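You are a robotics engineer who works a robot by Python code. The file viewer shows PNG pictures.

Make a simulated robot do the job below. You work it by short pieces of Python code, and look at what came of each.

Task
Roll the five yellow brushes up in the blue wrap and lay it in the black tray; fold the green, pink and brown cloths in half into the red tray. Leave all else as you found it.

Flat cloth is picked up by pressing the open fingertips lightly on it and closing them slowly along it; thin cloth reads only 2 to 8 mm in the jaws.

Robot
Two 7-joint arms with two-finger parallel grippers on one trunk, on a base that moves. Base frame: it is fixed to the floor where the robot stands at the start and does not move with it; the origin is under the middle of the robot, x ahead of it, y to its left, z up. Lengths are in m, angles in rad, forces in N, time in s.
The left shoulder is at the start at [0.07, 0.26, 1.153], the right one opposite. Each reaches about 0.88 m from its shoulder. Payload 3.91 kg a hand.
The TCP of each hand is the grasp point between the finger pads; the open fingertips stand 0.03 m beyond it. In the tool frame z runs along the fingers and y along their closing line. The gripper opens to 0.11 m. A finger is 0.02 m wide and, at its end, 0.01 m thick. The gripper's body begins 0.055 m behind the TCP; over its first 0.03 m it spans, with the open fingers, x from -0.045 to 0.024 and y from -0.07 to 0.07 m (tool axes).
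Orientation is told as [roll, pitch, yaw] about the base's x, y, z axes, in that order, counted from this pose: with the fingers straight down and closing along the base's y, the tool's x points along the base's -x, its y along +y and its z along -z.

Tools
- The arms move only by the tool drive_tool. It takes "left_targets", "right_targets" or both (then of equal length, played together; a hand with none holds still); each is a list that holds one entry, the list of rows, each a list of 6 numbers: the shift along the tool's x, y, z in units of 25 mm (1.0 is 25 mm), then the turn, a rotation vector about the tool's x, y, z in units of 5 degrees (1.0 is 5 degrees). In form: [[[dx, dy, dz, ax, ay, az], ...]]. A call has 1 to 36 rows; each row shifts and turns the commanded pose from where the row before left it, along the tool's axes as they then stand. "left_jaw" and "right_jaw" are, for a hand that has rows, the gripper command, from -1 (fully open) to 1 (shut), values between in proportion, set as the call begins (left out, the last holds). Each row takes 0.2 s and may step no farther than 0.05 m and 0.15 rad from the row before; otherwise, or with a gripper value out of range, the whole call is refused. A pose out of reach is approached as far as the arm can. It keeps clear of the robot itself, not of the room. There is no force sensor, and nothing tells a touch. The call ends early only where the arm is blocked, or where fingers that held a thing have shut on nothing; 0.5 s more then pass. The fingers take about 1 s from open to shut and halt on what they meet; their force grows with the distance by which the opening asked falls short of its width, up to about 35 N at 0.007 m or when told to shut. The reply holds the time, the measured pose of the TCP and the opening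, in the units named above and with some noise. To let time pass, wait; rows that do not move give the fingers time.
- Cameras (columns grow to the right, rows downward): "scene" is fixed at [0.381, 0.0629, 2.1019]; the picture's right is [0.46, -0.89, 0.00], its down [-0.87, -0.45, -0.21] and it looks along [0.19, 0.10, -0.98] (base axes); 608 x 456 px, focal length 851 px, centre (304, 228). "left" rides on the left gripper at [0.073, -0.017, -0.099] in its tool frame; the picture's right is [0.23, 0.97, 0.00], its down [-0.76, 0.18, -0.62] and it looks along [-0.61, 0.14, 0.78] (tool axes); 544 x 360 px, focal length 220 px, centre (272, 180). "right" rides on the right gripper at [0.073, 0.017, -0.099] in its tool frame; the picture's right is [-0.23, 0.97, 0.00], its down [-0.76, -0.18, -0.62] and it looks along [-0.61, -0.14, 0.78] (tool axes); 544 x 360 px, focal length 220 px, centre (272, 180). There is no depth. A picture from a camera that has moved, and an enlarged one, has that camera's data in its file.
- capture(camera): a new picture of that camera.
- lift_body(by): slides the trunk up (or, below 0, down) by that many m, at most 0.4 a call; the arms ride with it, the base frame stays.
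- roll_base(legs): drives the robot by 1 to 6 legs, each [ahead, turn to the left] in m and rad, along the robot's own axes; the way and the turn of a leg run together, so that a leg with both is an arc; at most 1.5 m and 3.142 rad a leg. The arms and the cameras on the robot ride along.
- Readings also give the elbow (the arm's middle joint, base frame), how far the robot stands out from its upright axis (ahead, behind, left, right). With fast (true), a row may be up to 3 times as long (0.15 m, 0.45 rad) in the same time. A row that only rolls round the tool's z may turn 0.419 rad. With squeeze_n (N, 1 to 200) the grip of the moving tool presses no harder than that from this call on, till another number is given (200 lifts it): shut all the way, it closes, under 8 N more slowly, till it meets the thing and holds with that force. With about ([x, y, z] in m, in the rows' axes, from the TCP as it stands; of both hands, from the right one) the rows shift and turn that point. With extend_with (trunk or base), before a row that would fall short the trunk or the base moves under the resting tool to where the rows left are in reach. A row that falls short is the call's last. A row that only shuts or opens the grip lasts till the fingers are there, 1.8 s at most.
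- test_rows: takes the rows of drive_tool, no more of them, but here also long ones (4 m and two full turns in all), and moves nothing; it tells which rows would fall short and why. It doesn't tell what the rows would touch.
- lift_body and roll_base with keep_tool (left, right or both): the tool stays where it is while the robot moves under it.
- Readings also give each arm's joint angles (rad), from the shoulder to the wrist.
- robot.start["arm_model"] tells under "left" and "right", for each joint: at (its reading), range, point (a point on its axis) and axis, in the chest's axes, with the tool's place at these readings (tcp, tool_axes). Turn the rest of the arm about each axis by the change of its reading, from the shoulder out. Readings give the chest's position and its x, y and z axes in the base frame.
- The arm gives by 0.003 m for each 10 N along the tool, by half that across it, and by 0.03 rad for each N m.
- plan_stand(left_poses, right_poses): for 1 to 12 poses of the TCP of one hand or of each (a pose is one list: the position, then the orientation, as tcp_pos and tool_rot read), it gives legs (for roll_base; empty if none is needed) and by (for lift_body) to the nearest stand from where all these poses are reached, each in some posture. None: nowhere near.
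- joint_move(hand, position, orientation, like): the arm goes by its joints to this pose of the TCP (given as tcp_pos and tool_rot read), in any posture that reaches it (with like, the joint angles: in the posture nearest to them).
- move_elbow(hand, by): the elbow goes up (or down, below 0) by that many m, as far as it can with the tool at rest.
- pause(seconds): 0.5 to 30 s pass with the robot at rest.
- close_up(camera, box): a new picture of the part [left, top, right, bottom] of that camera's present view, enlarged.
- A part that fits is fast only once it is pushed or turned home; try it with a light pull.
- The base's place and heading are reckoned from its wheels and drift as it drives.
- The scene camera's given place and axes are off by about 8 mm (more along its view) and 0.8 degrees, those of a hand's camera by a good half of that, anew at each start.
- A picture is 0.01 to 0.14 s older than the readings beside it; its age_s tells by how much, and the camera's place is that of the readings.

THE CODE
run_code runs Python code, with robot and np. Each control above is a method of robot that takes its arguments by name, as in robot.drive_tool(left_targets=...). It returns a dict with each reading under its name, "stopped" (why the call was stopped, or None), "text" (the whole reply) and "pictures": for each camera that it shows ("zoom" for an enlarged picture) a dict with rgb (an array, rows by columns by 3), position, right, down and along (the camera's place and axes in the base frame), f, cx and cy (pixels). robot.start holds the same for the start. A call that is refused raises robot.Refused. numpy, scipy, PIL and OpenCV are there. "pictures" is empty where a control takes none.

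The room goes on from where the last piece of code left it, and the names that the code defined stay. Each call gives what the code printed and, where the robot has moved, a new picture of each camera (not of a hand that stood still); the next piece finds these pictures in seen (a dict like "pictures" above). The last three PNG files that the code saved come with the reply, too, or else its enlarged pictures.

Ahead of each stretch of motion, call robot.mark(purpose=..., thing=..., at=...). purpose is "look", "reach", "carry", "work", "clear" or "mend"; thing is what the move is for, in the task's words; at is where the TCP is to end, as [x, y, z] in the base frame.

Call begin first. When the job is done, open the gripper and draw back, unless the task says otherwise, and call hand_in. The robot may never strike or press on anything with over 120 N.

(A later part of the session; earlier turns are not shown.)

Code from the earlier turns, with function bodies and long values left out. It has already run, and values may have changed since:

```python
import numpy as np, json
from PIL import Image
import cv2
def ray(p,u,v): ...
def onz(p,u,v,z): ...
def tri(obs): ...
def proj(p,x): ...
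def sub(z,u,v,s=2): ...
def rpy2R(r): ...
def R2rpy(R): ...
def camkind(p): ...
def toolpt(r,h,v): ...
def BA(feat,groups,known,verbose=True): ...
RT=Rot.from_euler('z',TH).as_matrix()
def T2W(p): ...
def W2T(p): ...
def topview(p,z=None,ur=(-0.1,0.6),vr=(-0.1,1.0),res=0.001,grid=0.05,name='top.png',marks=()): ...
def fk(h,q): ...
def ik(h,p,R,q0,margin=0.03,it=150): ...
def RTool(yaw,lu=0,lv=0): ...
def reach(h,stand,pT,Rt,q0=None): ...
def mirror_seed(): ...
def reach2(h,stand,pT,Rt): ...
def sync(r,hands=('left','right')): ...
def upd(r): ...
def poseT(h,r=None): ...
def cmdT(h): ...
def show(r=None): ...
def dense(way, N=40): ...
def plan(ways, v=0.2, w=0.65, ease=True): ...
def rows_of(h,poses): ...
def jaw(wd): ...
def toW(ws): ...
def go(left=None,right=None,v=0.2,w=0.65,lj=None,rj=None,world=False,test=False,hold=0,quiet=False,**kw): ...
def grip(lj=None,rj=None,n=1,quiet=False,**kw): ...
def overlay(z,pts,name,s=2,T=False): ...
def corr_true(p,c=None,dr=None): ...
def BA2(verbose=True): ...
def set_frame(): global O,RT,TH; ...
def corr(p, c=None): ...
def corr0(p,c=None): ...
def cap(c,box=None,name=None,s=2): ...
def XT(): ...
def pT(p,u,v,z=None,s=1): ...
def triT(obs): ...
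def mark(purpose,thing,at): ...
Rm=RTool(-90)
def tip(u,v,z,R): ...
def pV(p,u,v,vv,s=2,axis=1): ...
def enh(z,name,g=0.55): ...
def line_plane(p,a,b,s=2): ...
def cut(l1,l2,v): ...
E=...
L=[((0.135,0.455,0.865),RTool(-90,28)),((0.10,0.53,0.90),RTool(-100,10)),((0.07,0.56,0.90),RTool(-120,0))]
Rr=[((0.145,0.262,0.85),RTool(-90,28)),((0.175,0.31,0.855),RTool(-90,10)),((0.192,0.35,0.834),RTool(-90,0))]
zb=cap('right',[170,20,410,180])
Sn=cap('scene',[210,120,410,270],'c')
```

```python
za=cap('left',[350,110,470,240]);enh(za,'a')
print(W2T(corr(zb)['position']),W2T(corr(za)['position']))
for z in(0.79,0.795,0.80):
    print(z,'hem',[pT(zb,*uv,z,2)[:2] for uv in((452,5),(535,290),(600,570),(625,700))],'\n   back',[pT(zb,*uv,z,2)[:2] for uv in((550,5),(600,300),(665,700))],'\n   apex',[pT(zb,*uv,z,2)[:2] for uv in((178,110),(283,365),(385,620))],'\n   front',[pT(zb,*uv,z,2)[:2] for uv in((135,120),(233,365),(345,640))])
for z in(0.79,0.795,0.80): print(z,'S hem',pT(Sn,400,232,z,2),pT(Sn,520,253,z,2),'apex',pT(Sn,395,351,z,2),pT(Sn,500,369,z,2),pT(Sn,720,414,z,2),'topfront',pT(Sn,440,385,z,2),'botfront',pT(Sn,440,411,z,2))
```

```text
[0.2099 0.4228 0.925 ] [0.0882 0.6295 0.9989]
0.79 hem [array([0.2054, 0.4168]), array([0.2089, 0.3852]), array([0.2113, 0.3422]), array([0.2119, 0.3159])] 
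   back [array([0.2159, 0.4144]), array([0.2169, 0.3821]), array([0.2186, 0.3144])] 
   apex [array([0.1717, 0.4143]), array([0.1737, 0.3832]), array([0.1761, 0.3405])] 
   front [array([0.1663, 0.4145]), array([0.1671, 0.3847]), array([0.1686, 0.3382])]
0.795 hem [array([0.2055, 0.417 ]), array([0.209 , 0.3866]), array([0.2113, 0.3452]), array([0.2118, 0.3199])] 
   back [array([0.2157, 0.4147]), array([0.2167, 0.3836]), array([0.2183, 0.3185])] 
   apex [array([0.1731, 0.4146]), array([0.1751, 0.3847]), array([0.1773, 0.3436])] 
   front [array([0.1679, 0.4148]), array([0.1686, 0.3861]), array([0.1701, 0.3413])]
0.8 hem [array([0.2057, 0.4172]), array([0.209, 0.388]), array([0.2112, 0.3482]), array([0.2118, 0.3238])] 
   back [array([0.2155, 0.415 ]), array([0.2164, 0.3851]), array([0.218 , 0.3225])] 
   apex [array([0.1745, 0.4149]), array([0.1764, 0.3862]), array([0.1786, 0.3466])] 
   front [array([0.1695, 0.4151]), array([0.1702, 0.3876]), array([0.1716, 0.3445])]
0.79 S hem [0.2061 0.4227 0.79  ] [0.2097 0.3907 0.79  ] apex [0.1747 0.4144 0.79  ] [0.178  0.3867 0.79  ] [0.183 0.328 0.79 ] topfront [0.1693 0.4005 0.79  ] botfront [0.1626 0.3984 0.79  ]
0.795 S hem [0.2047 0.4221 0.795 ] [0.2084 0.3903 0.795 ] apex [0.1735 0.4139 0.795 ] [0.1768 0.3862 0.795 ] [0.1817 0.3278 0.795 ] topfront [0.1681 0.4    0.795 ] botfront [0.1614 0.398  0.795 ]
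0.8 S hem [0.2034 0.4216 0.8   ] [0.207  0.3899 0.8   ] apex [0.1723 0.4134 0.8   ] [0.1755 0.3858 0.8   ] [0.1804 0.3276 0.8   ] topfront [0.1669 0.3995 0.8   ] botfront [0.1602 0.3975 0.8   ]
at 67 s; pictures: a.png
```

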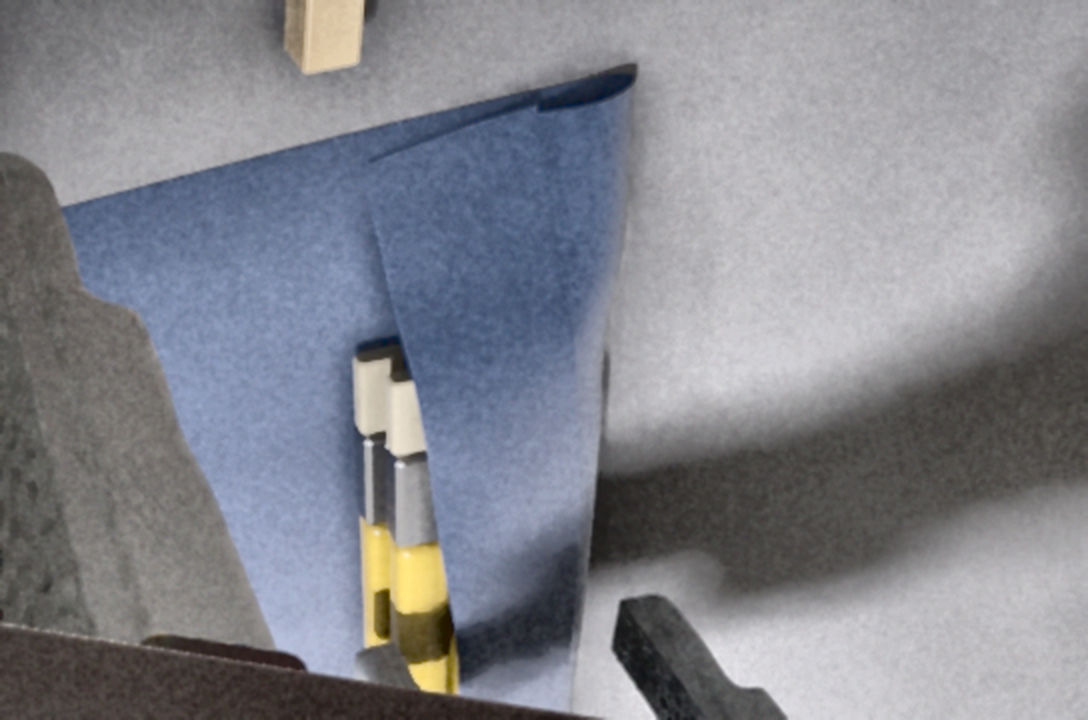

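```python
def far(u,z,v=0.355,op=0.05): return ((u-op/2,v,z+0.03),Rm)
mark('work','blue wrap',far(0.14,0.785)[0])
go(right=[far(0.2165,0.7905),far(0.209,0.7912),far(0.201,0.7952)],v=0.03)
zb=cap('right',[200,40,380,160]);enh(zb,'b');za=cap('left',[350,110,470,240]);enh(za,'a')
```

```text
t 68.9 stopped None chest z 1.1538
  left T [0.0697 0.5601 0.9007] rpy [   0.2   -0.1 -119.8] w 0.036 err mm [-0.3  0.1  0.7] 0.3 deg q [ 1.92  0.24 -1.98  2.32 -1.1   0.04  1.5 ]
  right T [0.1757 0.355  0.8248] rpy [ -0.1   0.1 -89.9] w 0.05 err mm [-0.3 -0.  -0.4] 0.2 deg q [ 1.74  0.16 -2.07  1.81 -1.07  0.05 -1.52]
at 69 s; pictures: scene, right, b.png, a.png
```

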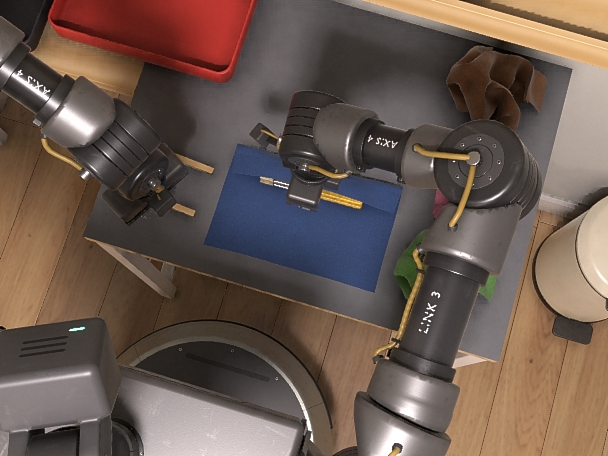

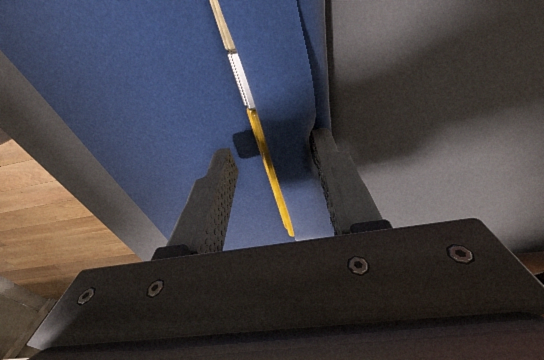

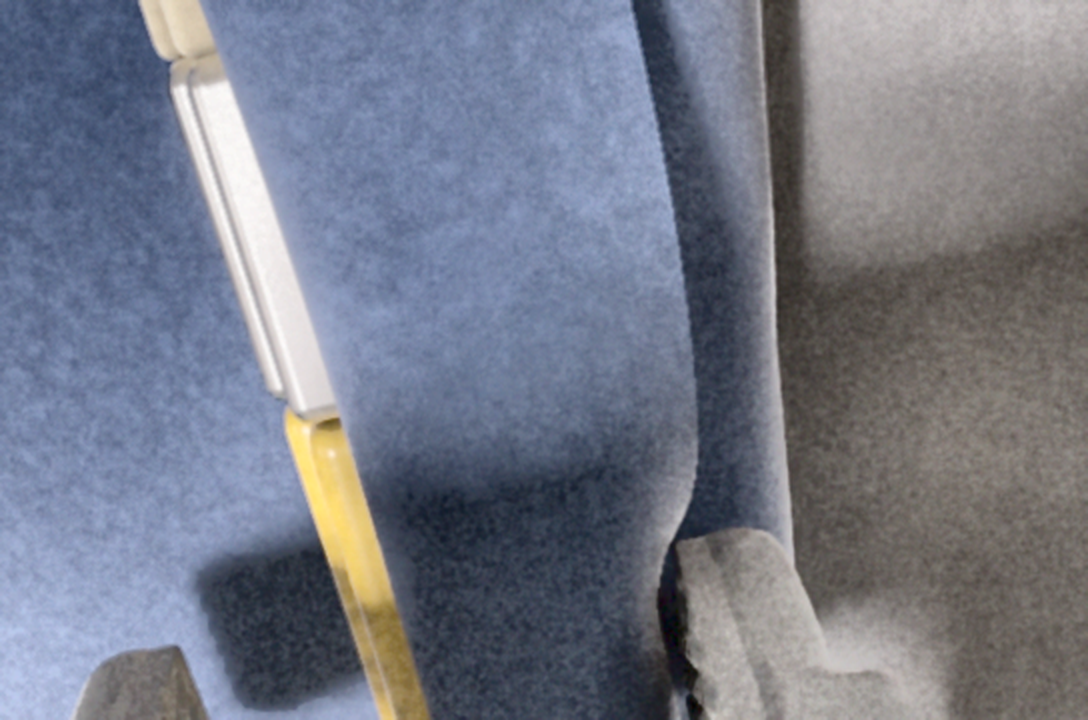

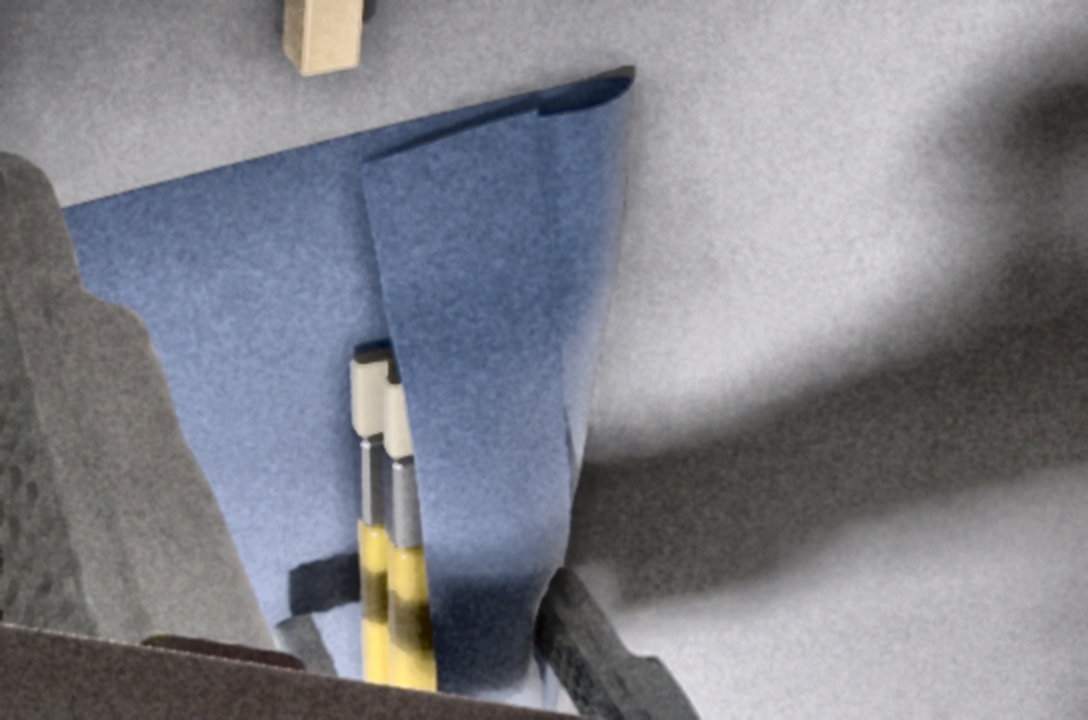

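```python
go(right=[far(0.197,0.7975),far(0.178,0.7982)],v=0.03)
zb=cap('right',[180,20,390,160]);enh(zb,'b');za=cap('left',[350,110,470,240]);enh(za,'a')
```

```text
t 70.2 stopped None chest z 1.1541
  left T [0.0696 0.5602 0.9007] rpy [   0.2   -0.1 -119.8] w 0.036 err mm [-0.4  0.2  0.7] 0.3 deg q [ 1.92  0.24 -1.98  2.32 -1.1   0.04  1.5 ]
  right T [0.1533 0.355  0.8279] rpy [ -0.1   0.1 -89.9] w 0.05 err mm [ 0.3 -0.  -0.3] 0.2 deg q [ 1.75  0.16 -2.08  1.9  -1.06  0.02 -1.44]
at 71 s; pictures: scene, right, b.png, a.png
```

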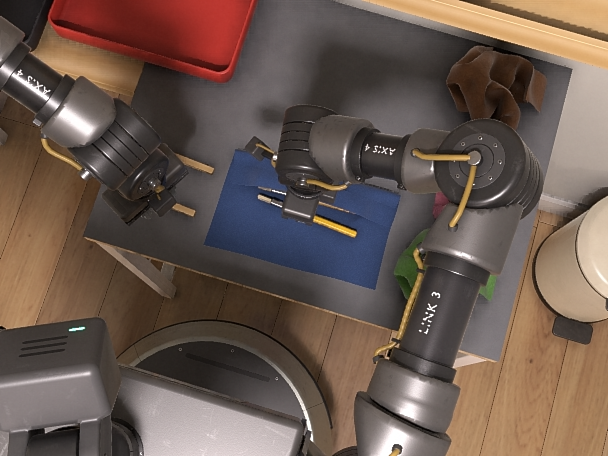

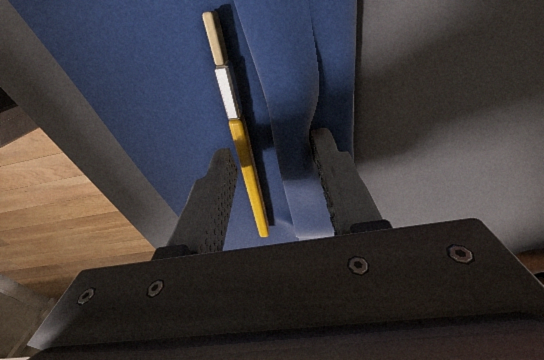

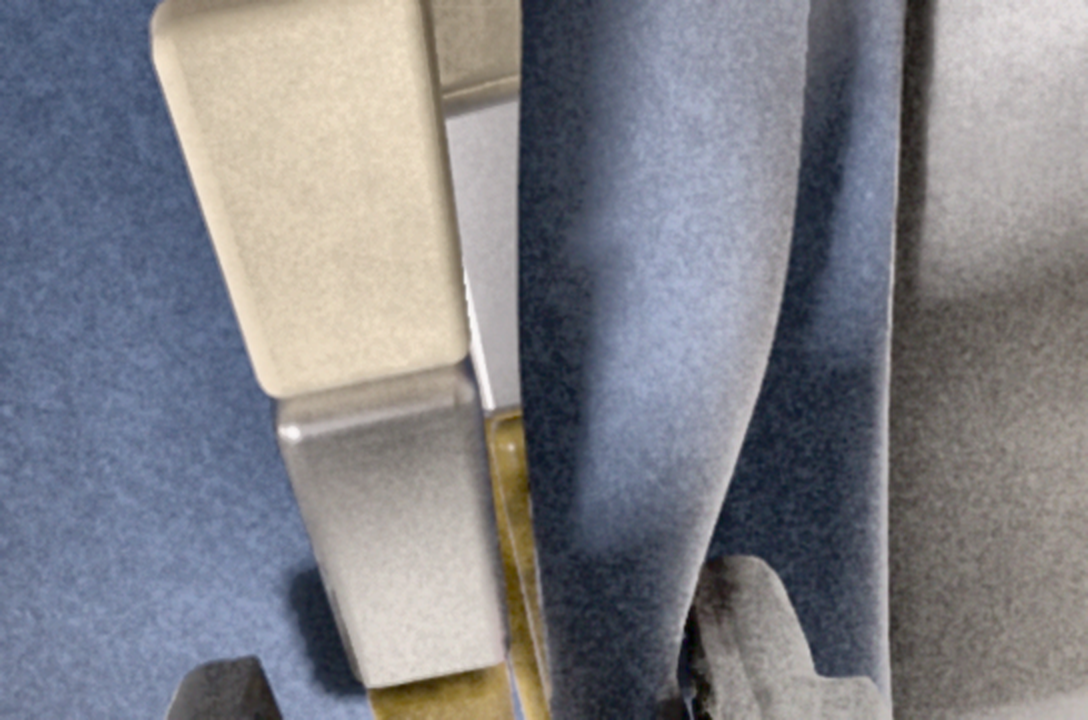

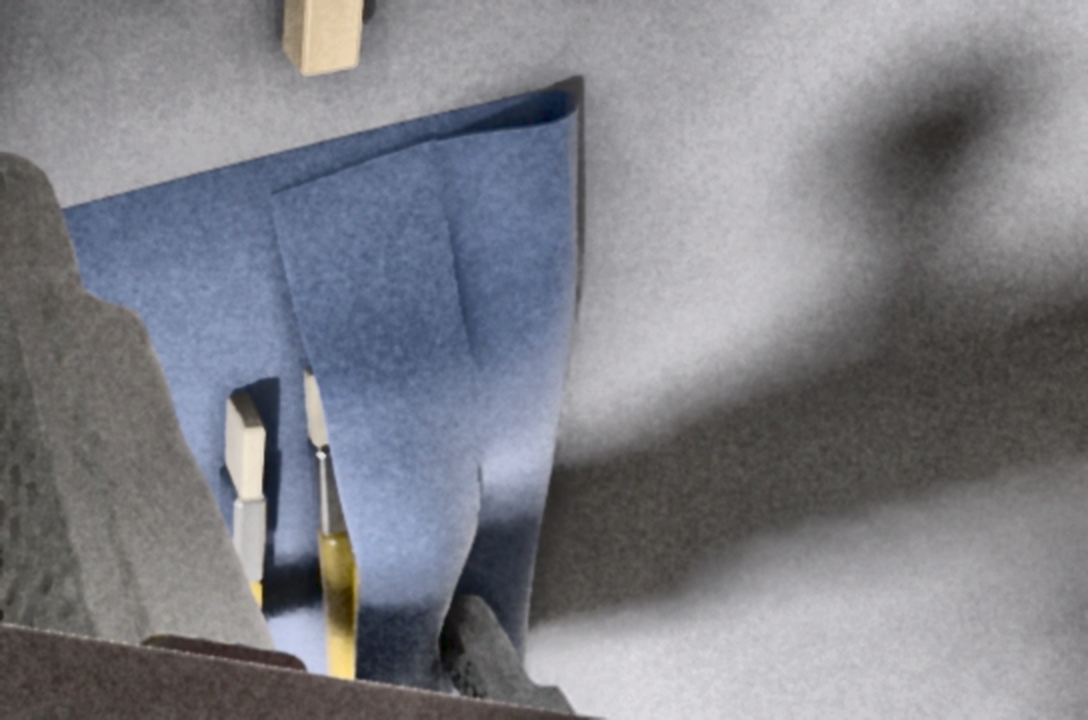

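```python
zb=cap('right',[130,0,430,240]);enh(zb,'b',0.7);za=cap('left',[330,110,470,240]);enh(za,'a',0.7);Sn=cap('scene',[210,130,410,280],'c')
```

```text
at 71 s; pictures: b.png, a.png, c.png
```

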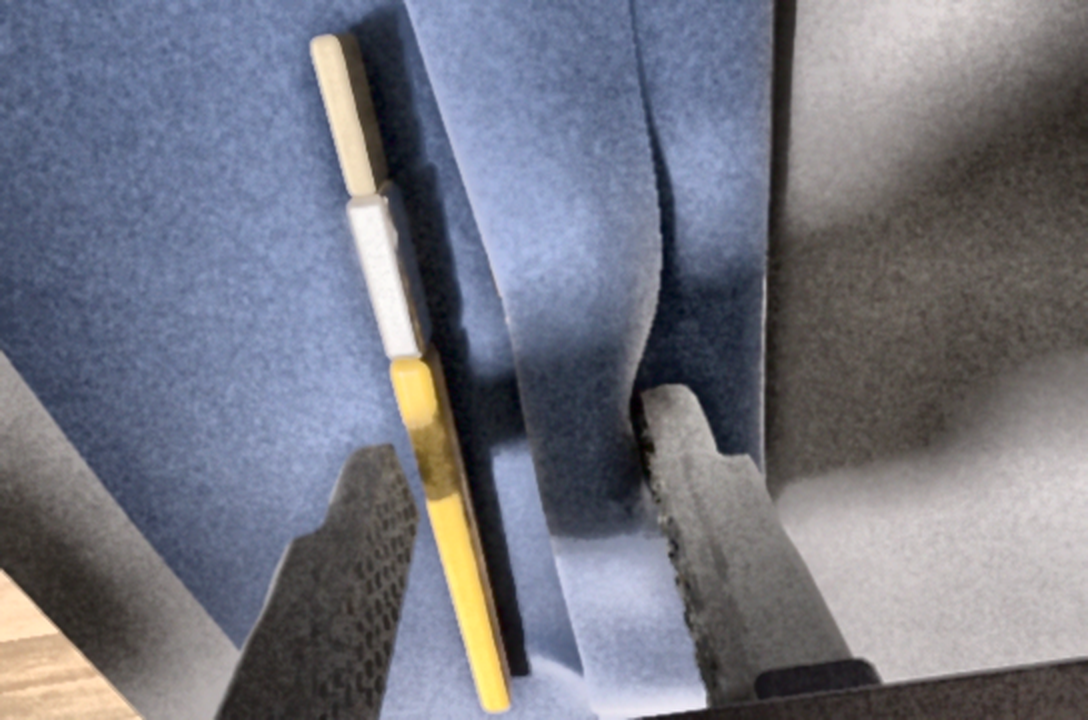

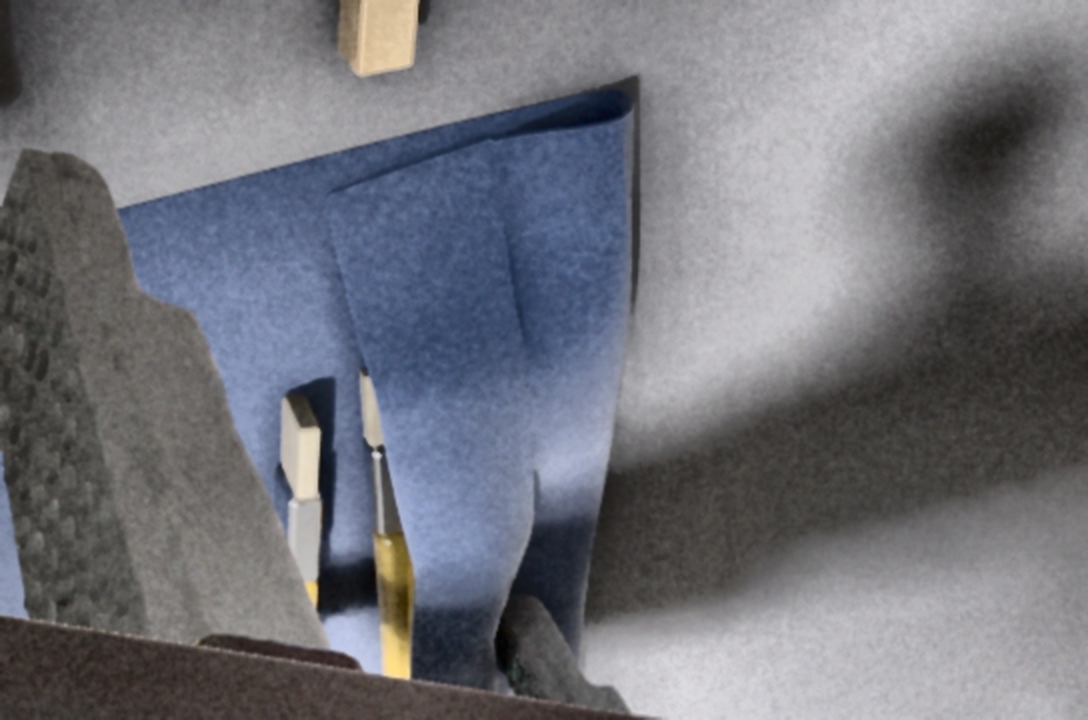

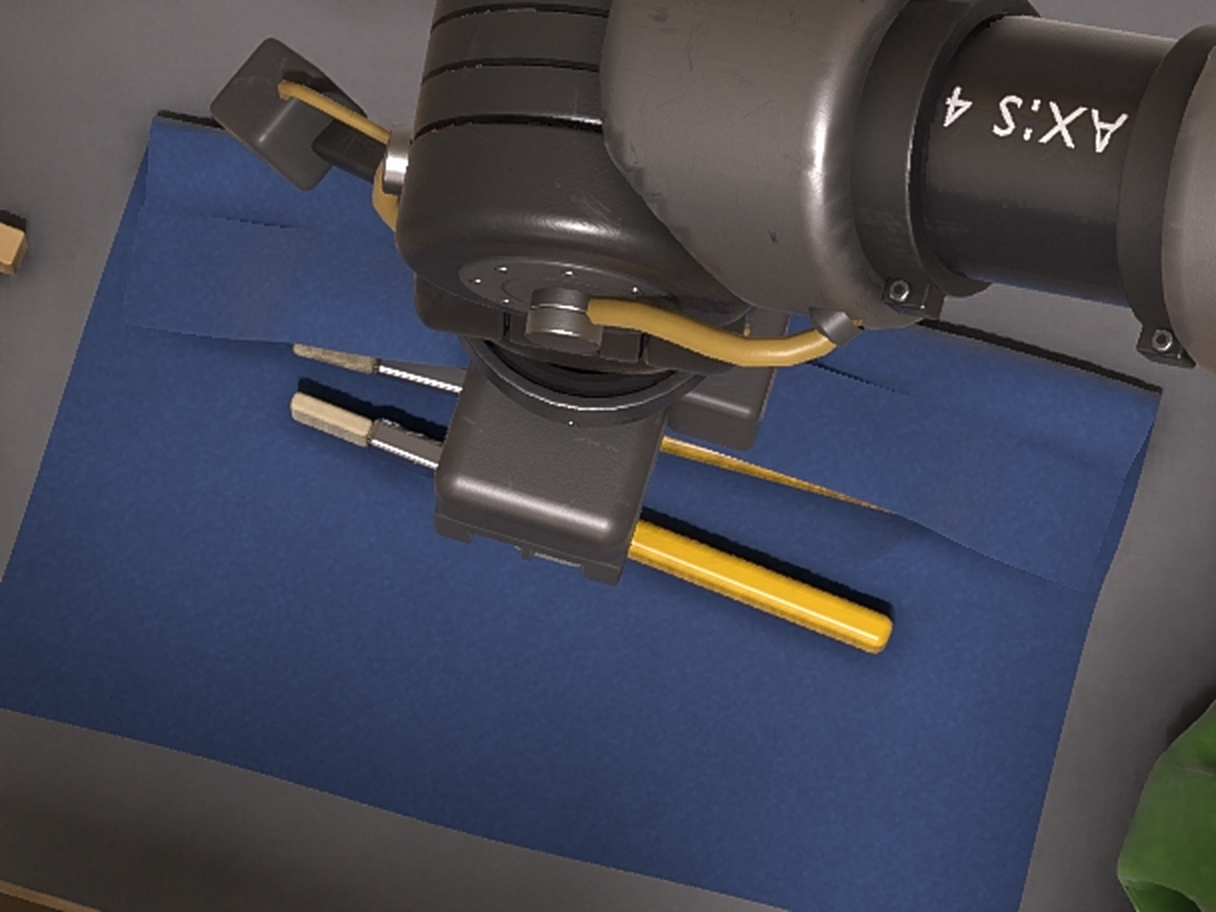

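```python
print('stray',[pT(zb,*uv,0.795,2) for uv in((328,40),(408,362),(495,708))])
mark('mend','blue wrap',[0.175,0.355,0.829])
R4=RTool(-90,-4)
go(right=[tip(0.165,0.355,0.7995,R4)],v=0.06,rj=0.026)
zb=cap('right',[180,40,390,180]);enh(zb,'b',0.7)
```

```text
stray [array([0.141 , 0.4315, 0.795 ]), array([0.136 , 0.3804, 0.795 ]), array([0.1254, 0.2695, 0.795 ])]
t 71.6 stopped None chest z 1.1541
  left T [0.0698 0.56   0.9007] rpy [   0.2   -0.1 -119.8] w 0.036 err mm [-0.2  0.   0.7] 0.3 deg q [ 1.92  0.24 -1.98  2.32 -1.1   0.04  1.5 ]
  right T [0.167  0.3553 0.8298] rpy [ -4.1   0.3 -89.9] w 0.026 err mm [-0.1  0.3  0.4] 0.3 deg q [ 1.75  0.16 -2.07  1.8  -1.06  0.14 -1.53]
at 72 s; pictures: scene, right, b.png
```

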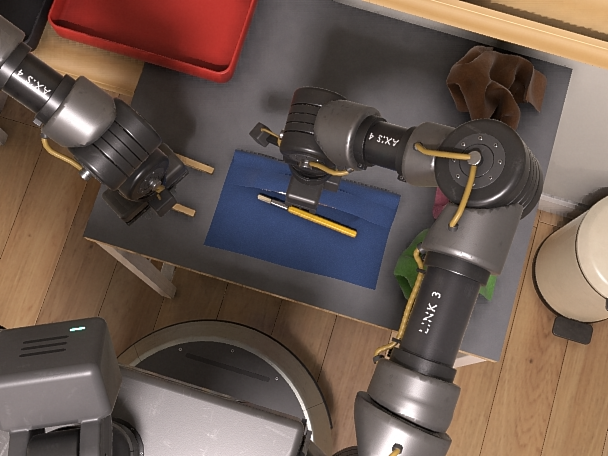

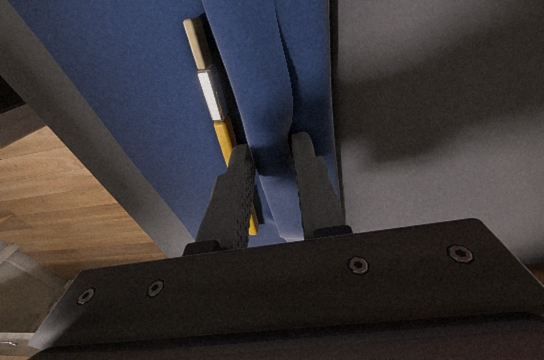

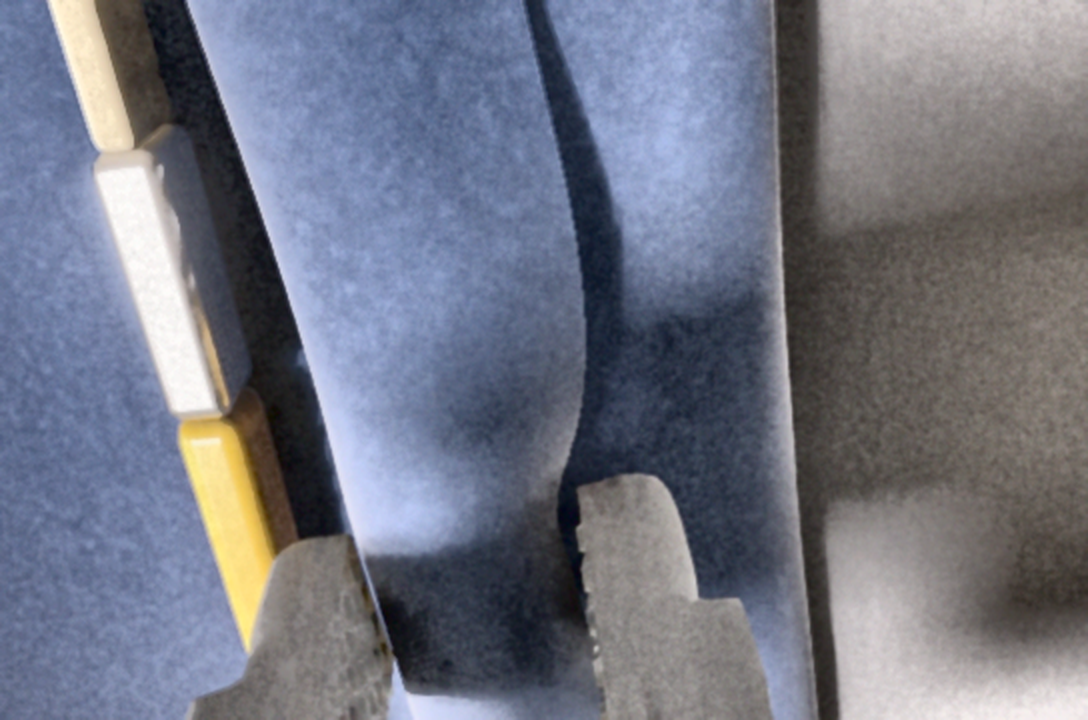

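```python
za=cap('left',[365,165,440,235]);enh(za,'a',0.7);Sn=cap('scene',[245,160,365,250]);enh(Sn,'c',0.7)
```

```text
at 72 s; pictures: a.png, c.png
```

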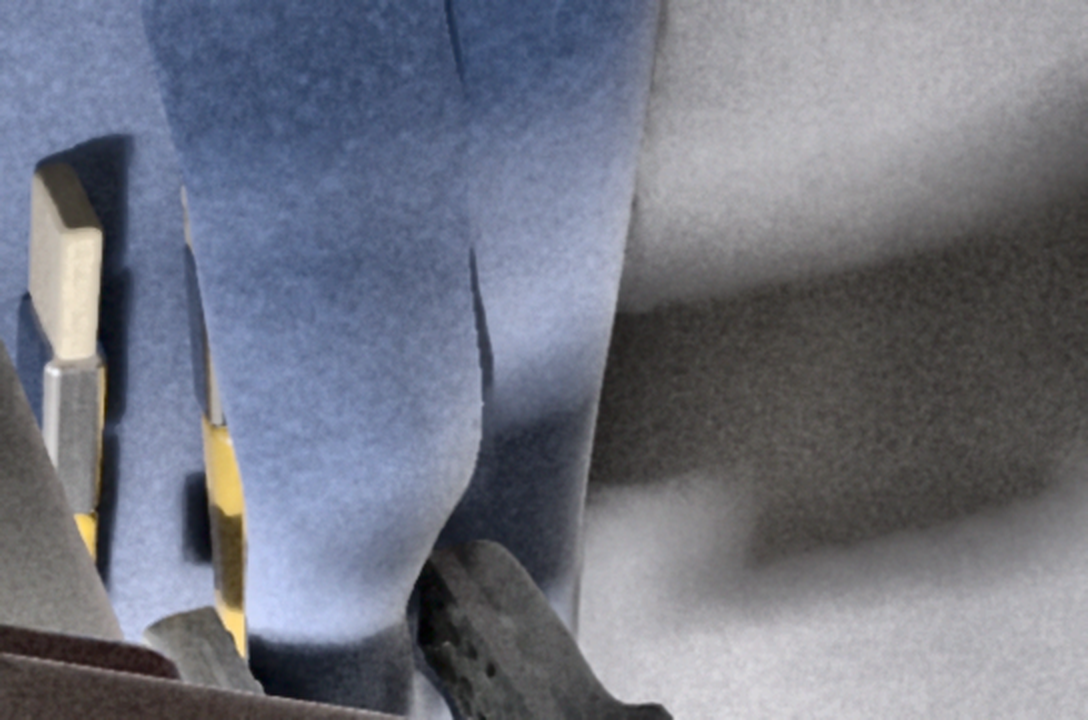

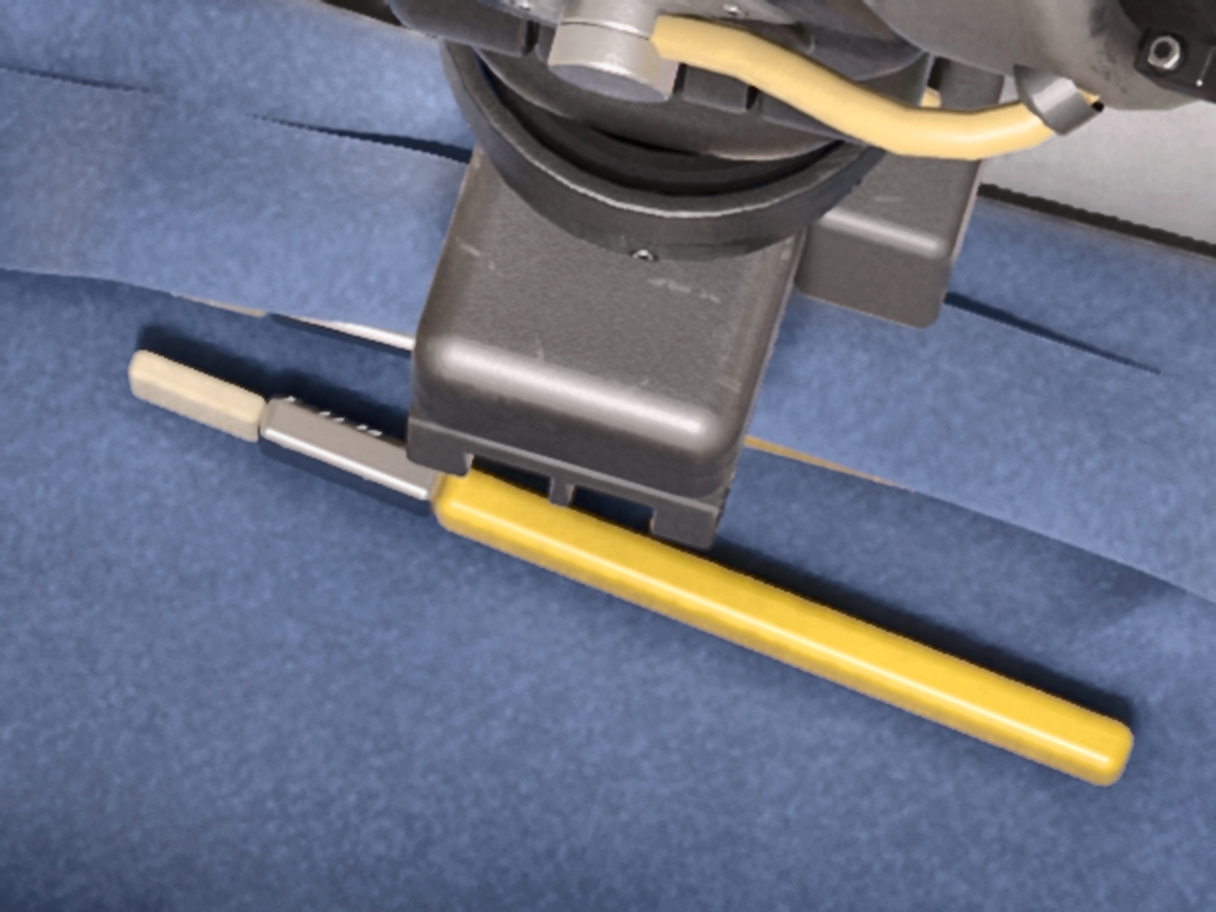

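```python
go(right=[tip(0.172,0.355,0.7995,R4)],v=0.04,rj=0,squeeze_n=7.5,hold=9)
zb=cap('right',[180,40,390,180]);enh(zb,'b',0.7);za=cap('left',[350,110,470,240]);enh(za,'a',0.7)
```

```text
t 73.7 stopped None chest z 1.154
  left T [0.0696 0.5602 0.9007] rpy [   0.2   -0.1 -119.8] w 0.036 err mm [-0.4  0.2  0.7] 0.3 deg q [ 1.92  0.24 -1.98  2.32 -1.1   0.04  1.5 ]
  right T [0.1735 0.3549 0.8296] rpy [ -4.1  -0.1 -89.8] w 0.0022 err mm [-0.5 -0.1  0.2] 0.2 deg q [ 1.75  0.16 -2.08  1.77 -1.07  0.15 -1.55]
at 74 s; pictures: scene, right, b.png, a.png
```

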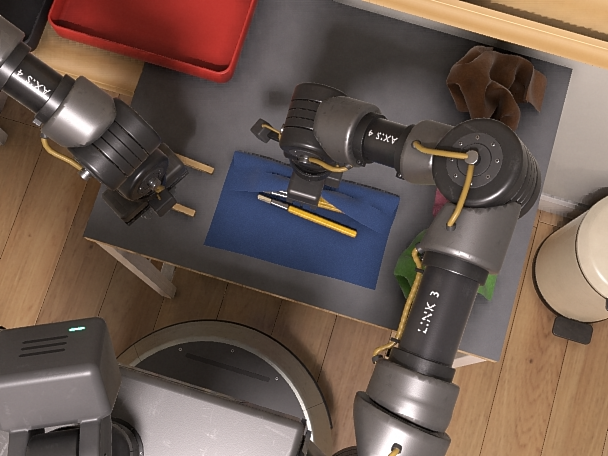

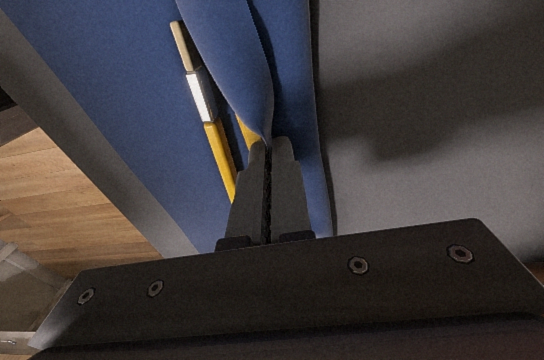

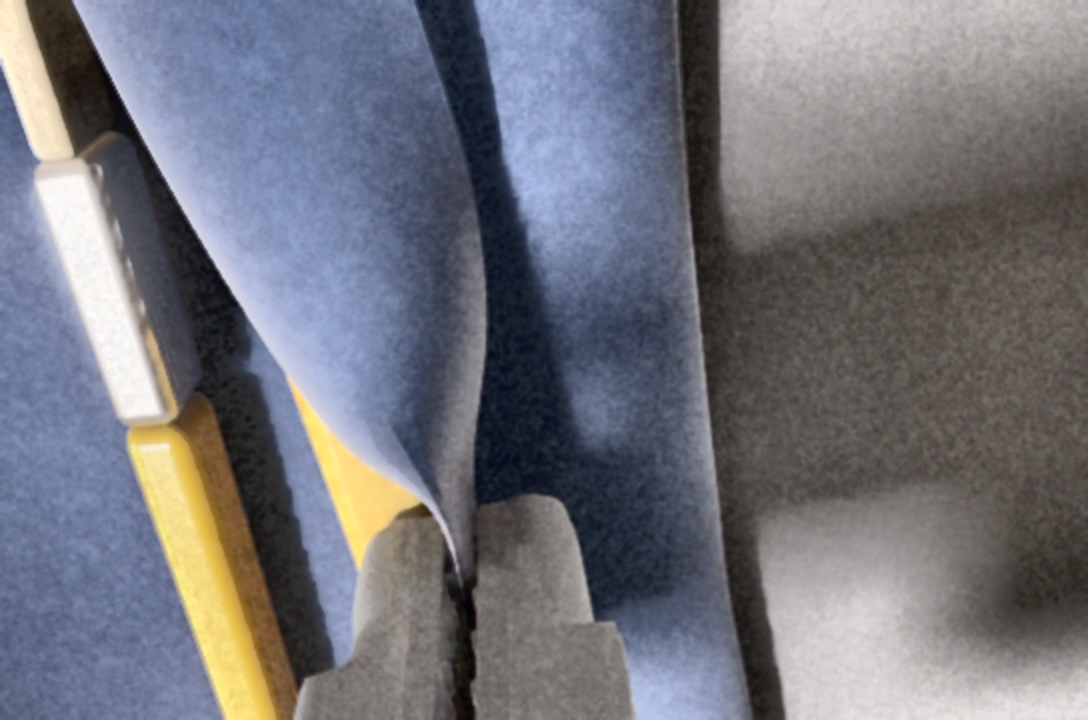

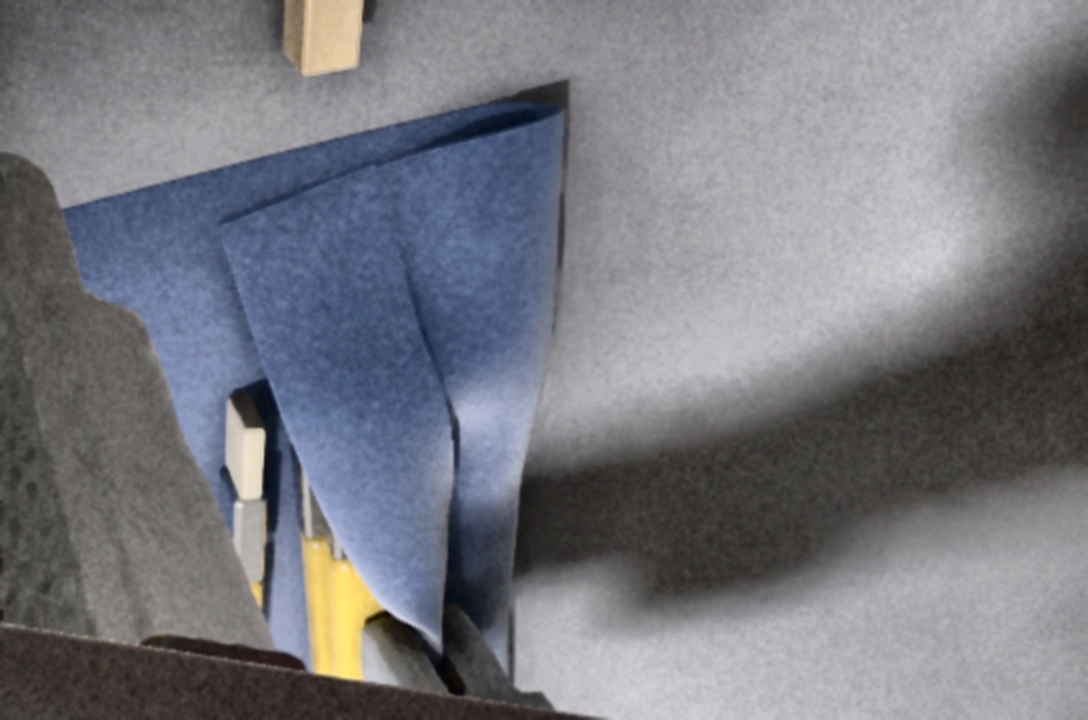

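```python
mark('mend','blue wrap',[0.24,0.355,0.845])
go(right=[tip(0.176,0.355,0.818,R4),tip(0.195,0.355,0.832,RTool(-90,-2)),tip(0.222,0.355,0.828,Rm),tip(0.24,0.355,0.814,Rm)],v=0.06)
zb=cap('right',[100,0,400,200]);enh(zb,'b',0.7);za=cap('left',[330,100,500,240]);enh(za,'a',0.7);Sn=cap('scene',[210,110,420,270],'c')
```

```text
t 76.0 stopped None chest z 1.1541
  left T [0.0696 0.5602 0.9007] rpy [   0.2   -0.1 -119.8] w 0.036 err mm [-0.4  0.2  0.7] 0.3 deg q [ 1.92  0.24 -1.98  2.32 -1.1   0.04  1.5 ]
  right T [0.2398 0.3547 0.8443] rpy [  0.1   0.2 -89.8] w 0.0022 err mm [-0.2 -0.3  0.3] 0.3 deg q [ 1.77  0.13 -2.1   1.56 -1.06  0.2  -1.71]
at 77 s; pictures: scene, right, b.png, a.png, c.png
```

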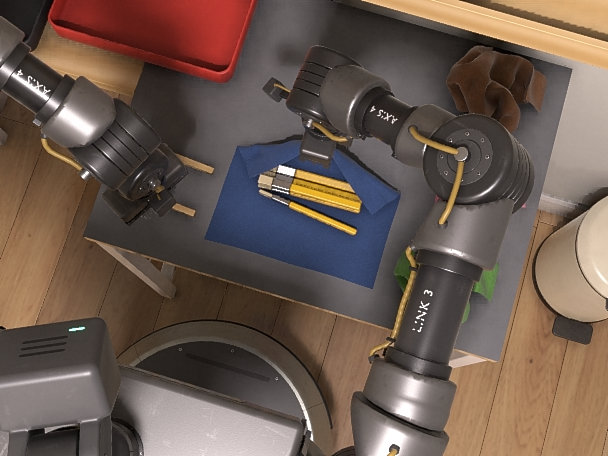

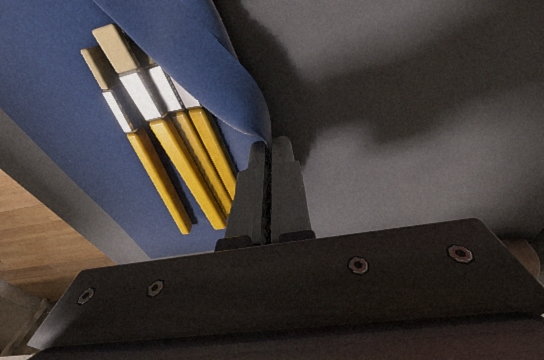

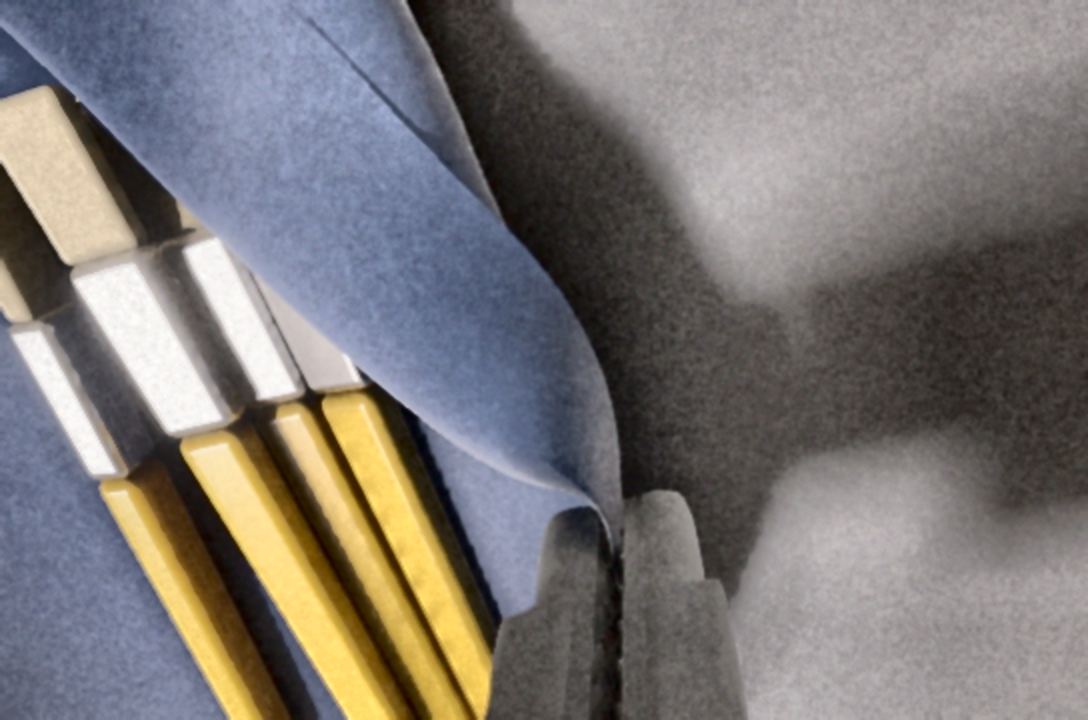

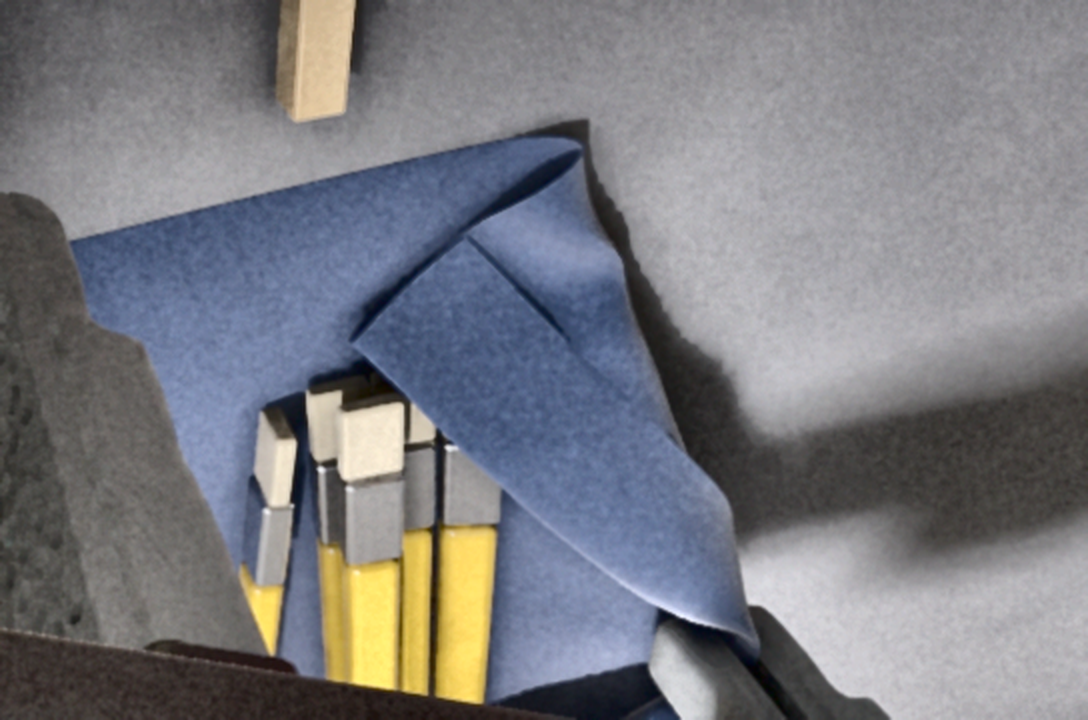

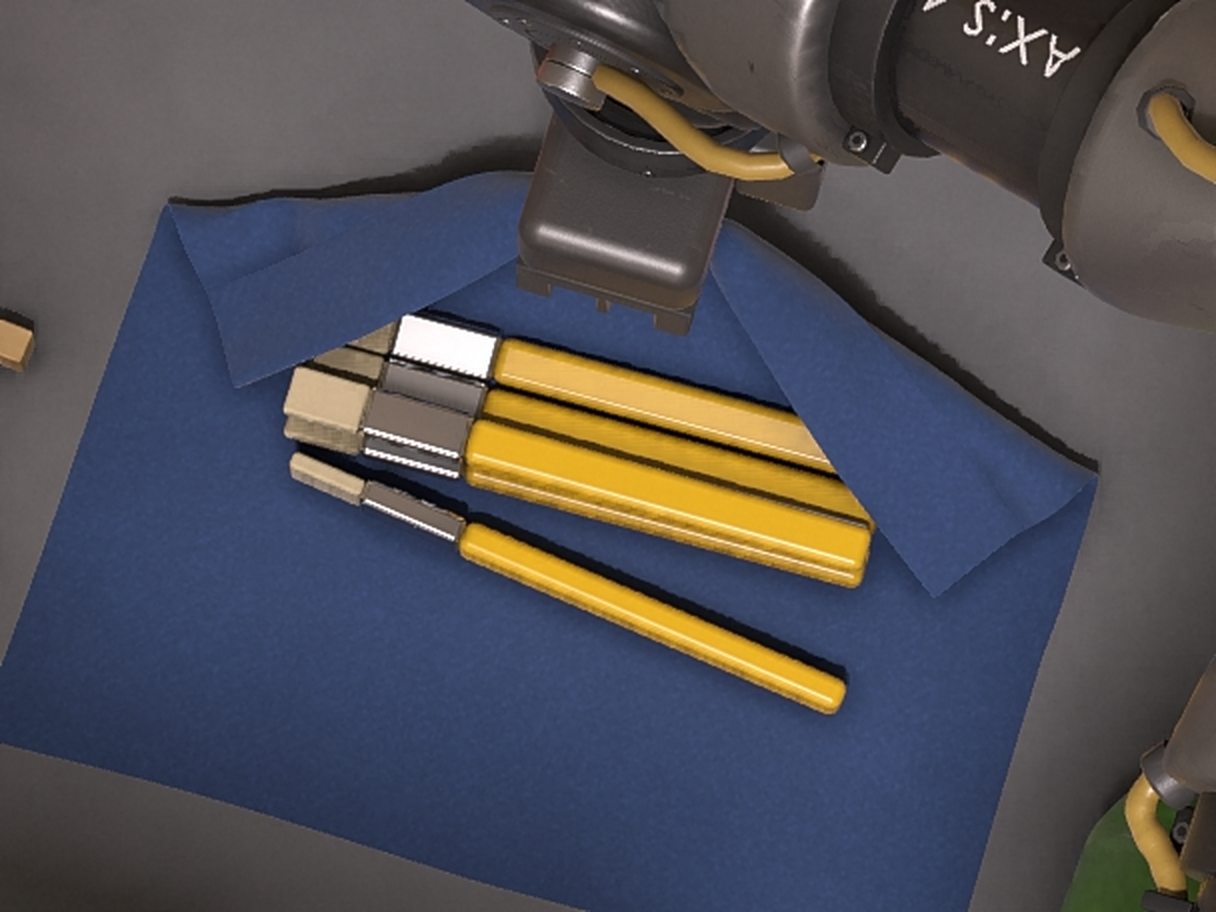

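```python
print('pack front',pT(Sn,470,486,0.783,2),pT(Sn,850,587,0.783,2),'back',pT(Sn,500,338,0.788,2),pT(Sn,790,409,0.788,2),'stray',pT(Sn,470,560,0.783,2),pT(Sn,830,714,0.783,2))
R15=RTool(-90,15)
L=[((0.085,0.42,0.875),RTool(-100,10)),tip(0.108,0.352,0.815,R15),tip(0.11,0.35,0.7845,R15)]
Rr=[tip(0.243,0.355,0.814,RTool(-90,-15)),tip(0.245,0.355,0.814,RTool(-90,-25)),tip(0.245,0.355,0.814,RTool(-90,-25))]
go(left=L+[tip(0.142,0.35,0.7845,R15)],right=Rr+[Rr[-1]],test=True)
```

```text
pack front [0.1561 0.3825 0.783 ] [0.1589 0.2725 0.783 ] back [0.1983 0.3864 0.788 ] [0.202  0.3026 0.788 ] stray [0.1358 0.3763 0.783 ] [0.1226 0.2679 0.783 ]
9 rows: every row is in reach
at 77 s; pictures: scene
```

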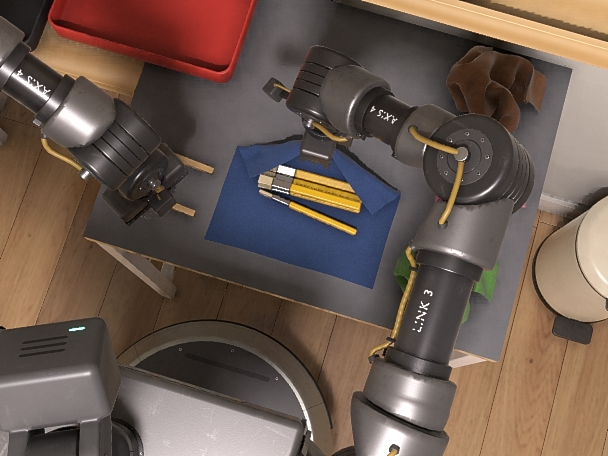

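```python
mark('mend','yellow brushes',tip(0.142,0.35,0.7845,R15)[0])
go(left=L+[tip(0.1425,0.35,0.7845,R15)],right=Rr+[Rr[-1]],v=[0.16,0.12,0.06,0.035],lj=0.0)
zb=cap('right',[60,0,360,200]);enh(zb,'b',0.7);za=cap('left',[180,0,480,200]);enh(za,'a',0.7)
```

```text
t 80.2 stopped None chest z 1.1523
  left T [0.1346 0.35   0.814 ] rpy [ 14.6   0.1 -90.2] w 0.0 err mm [-0.1  0.   0.5] 0.5 deg q [ 1.7  -0.34 -2.02  1.62 -1.17 -0.14  1.96]
  right T [0.2577 0.3547 0.8413] rpy [-24.8   0.2 -89.8] w 0.0022 err mm [-0.  -0.3  0.1] 0.3 deg q [ 1.7  -0.14 -2.4   0.9  -1.2   0.98 -2.15]
at 80 s; pictures: scene, right, left, b.png, a.png
```

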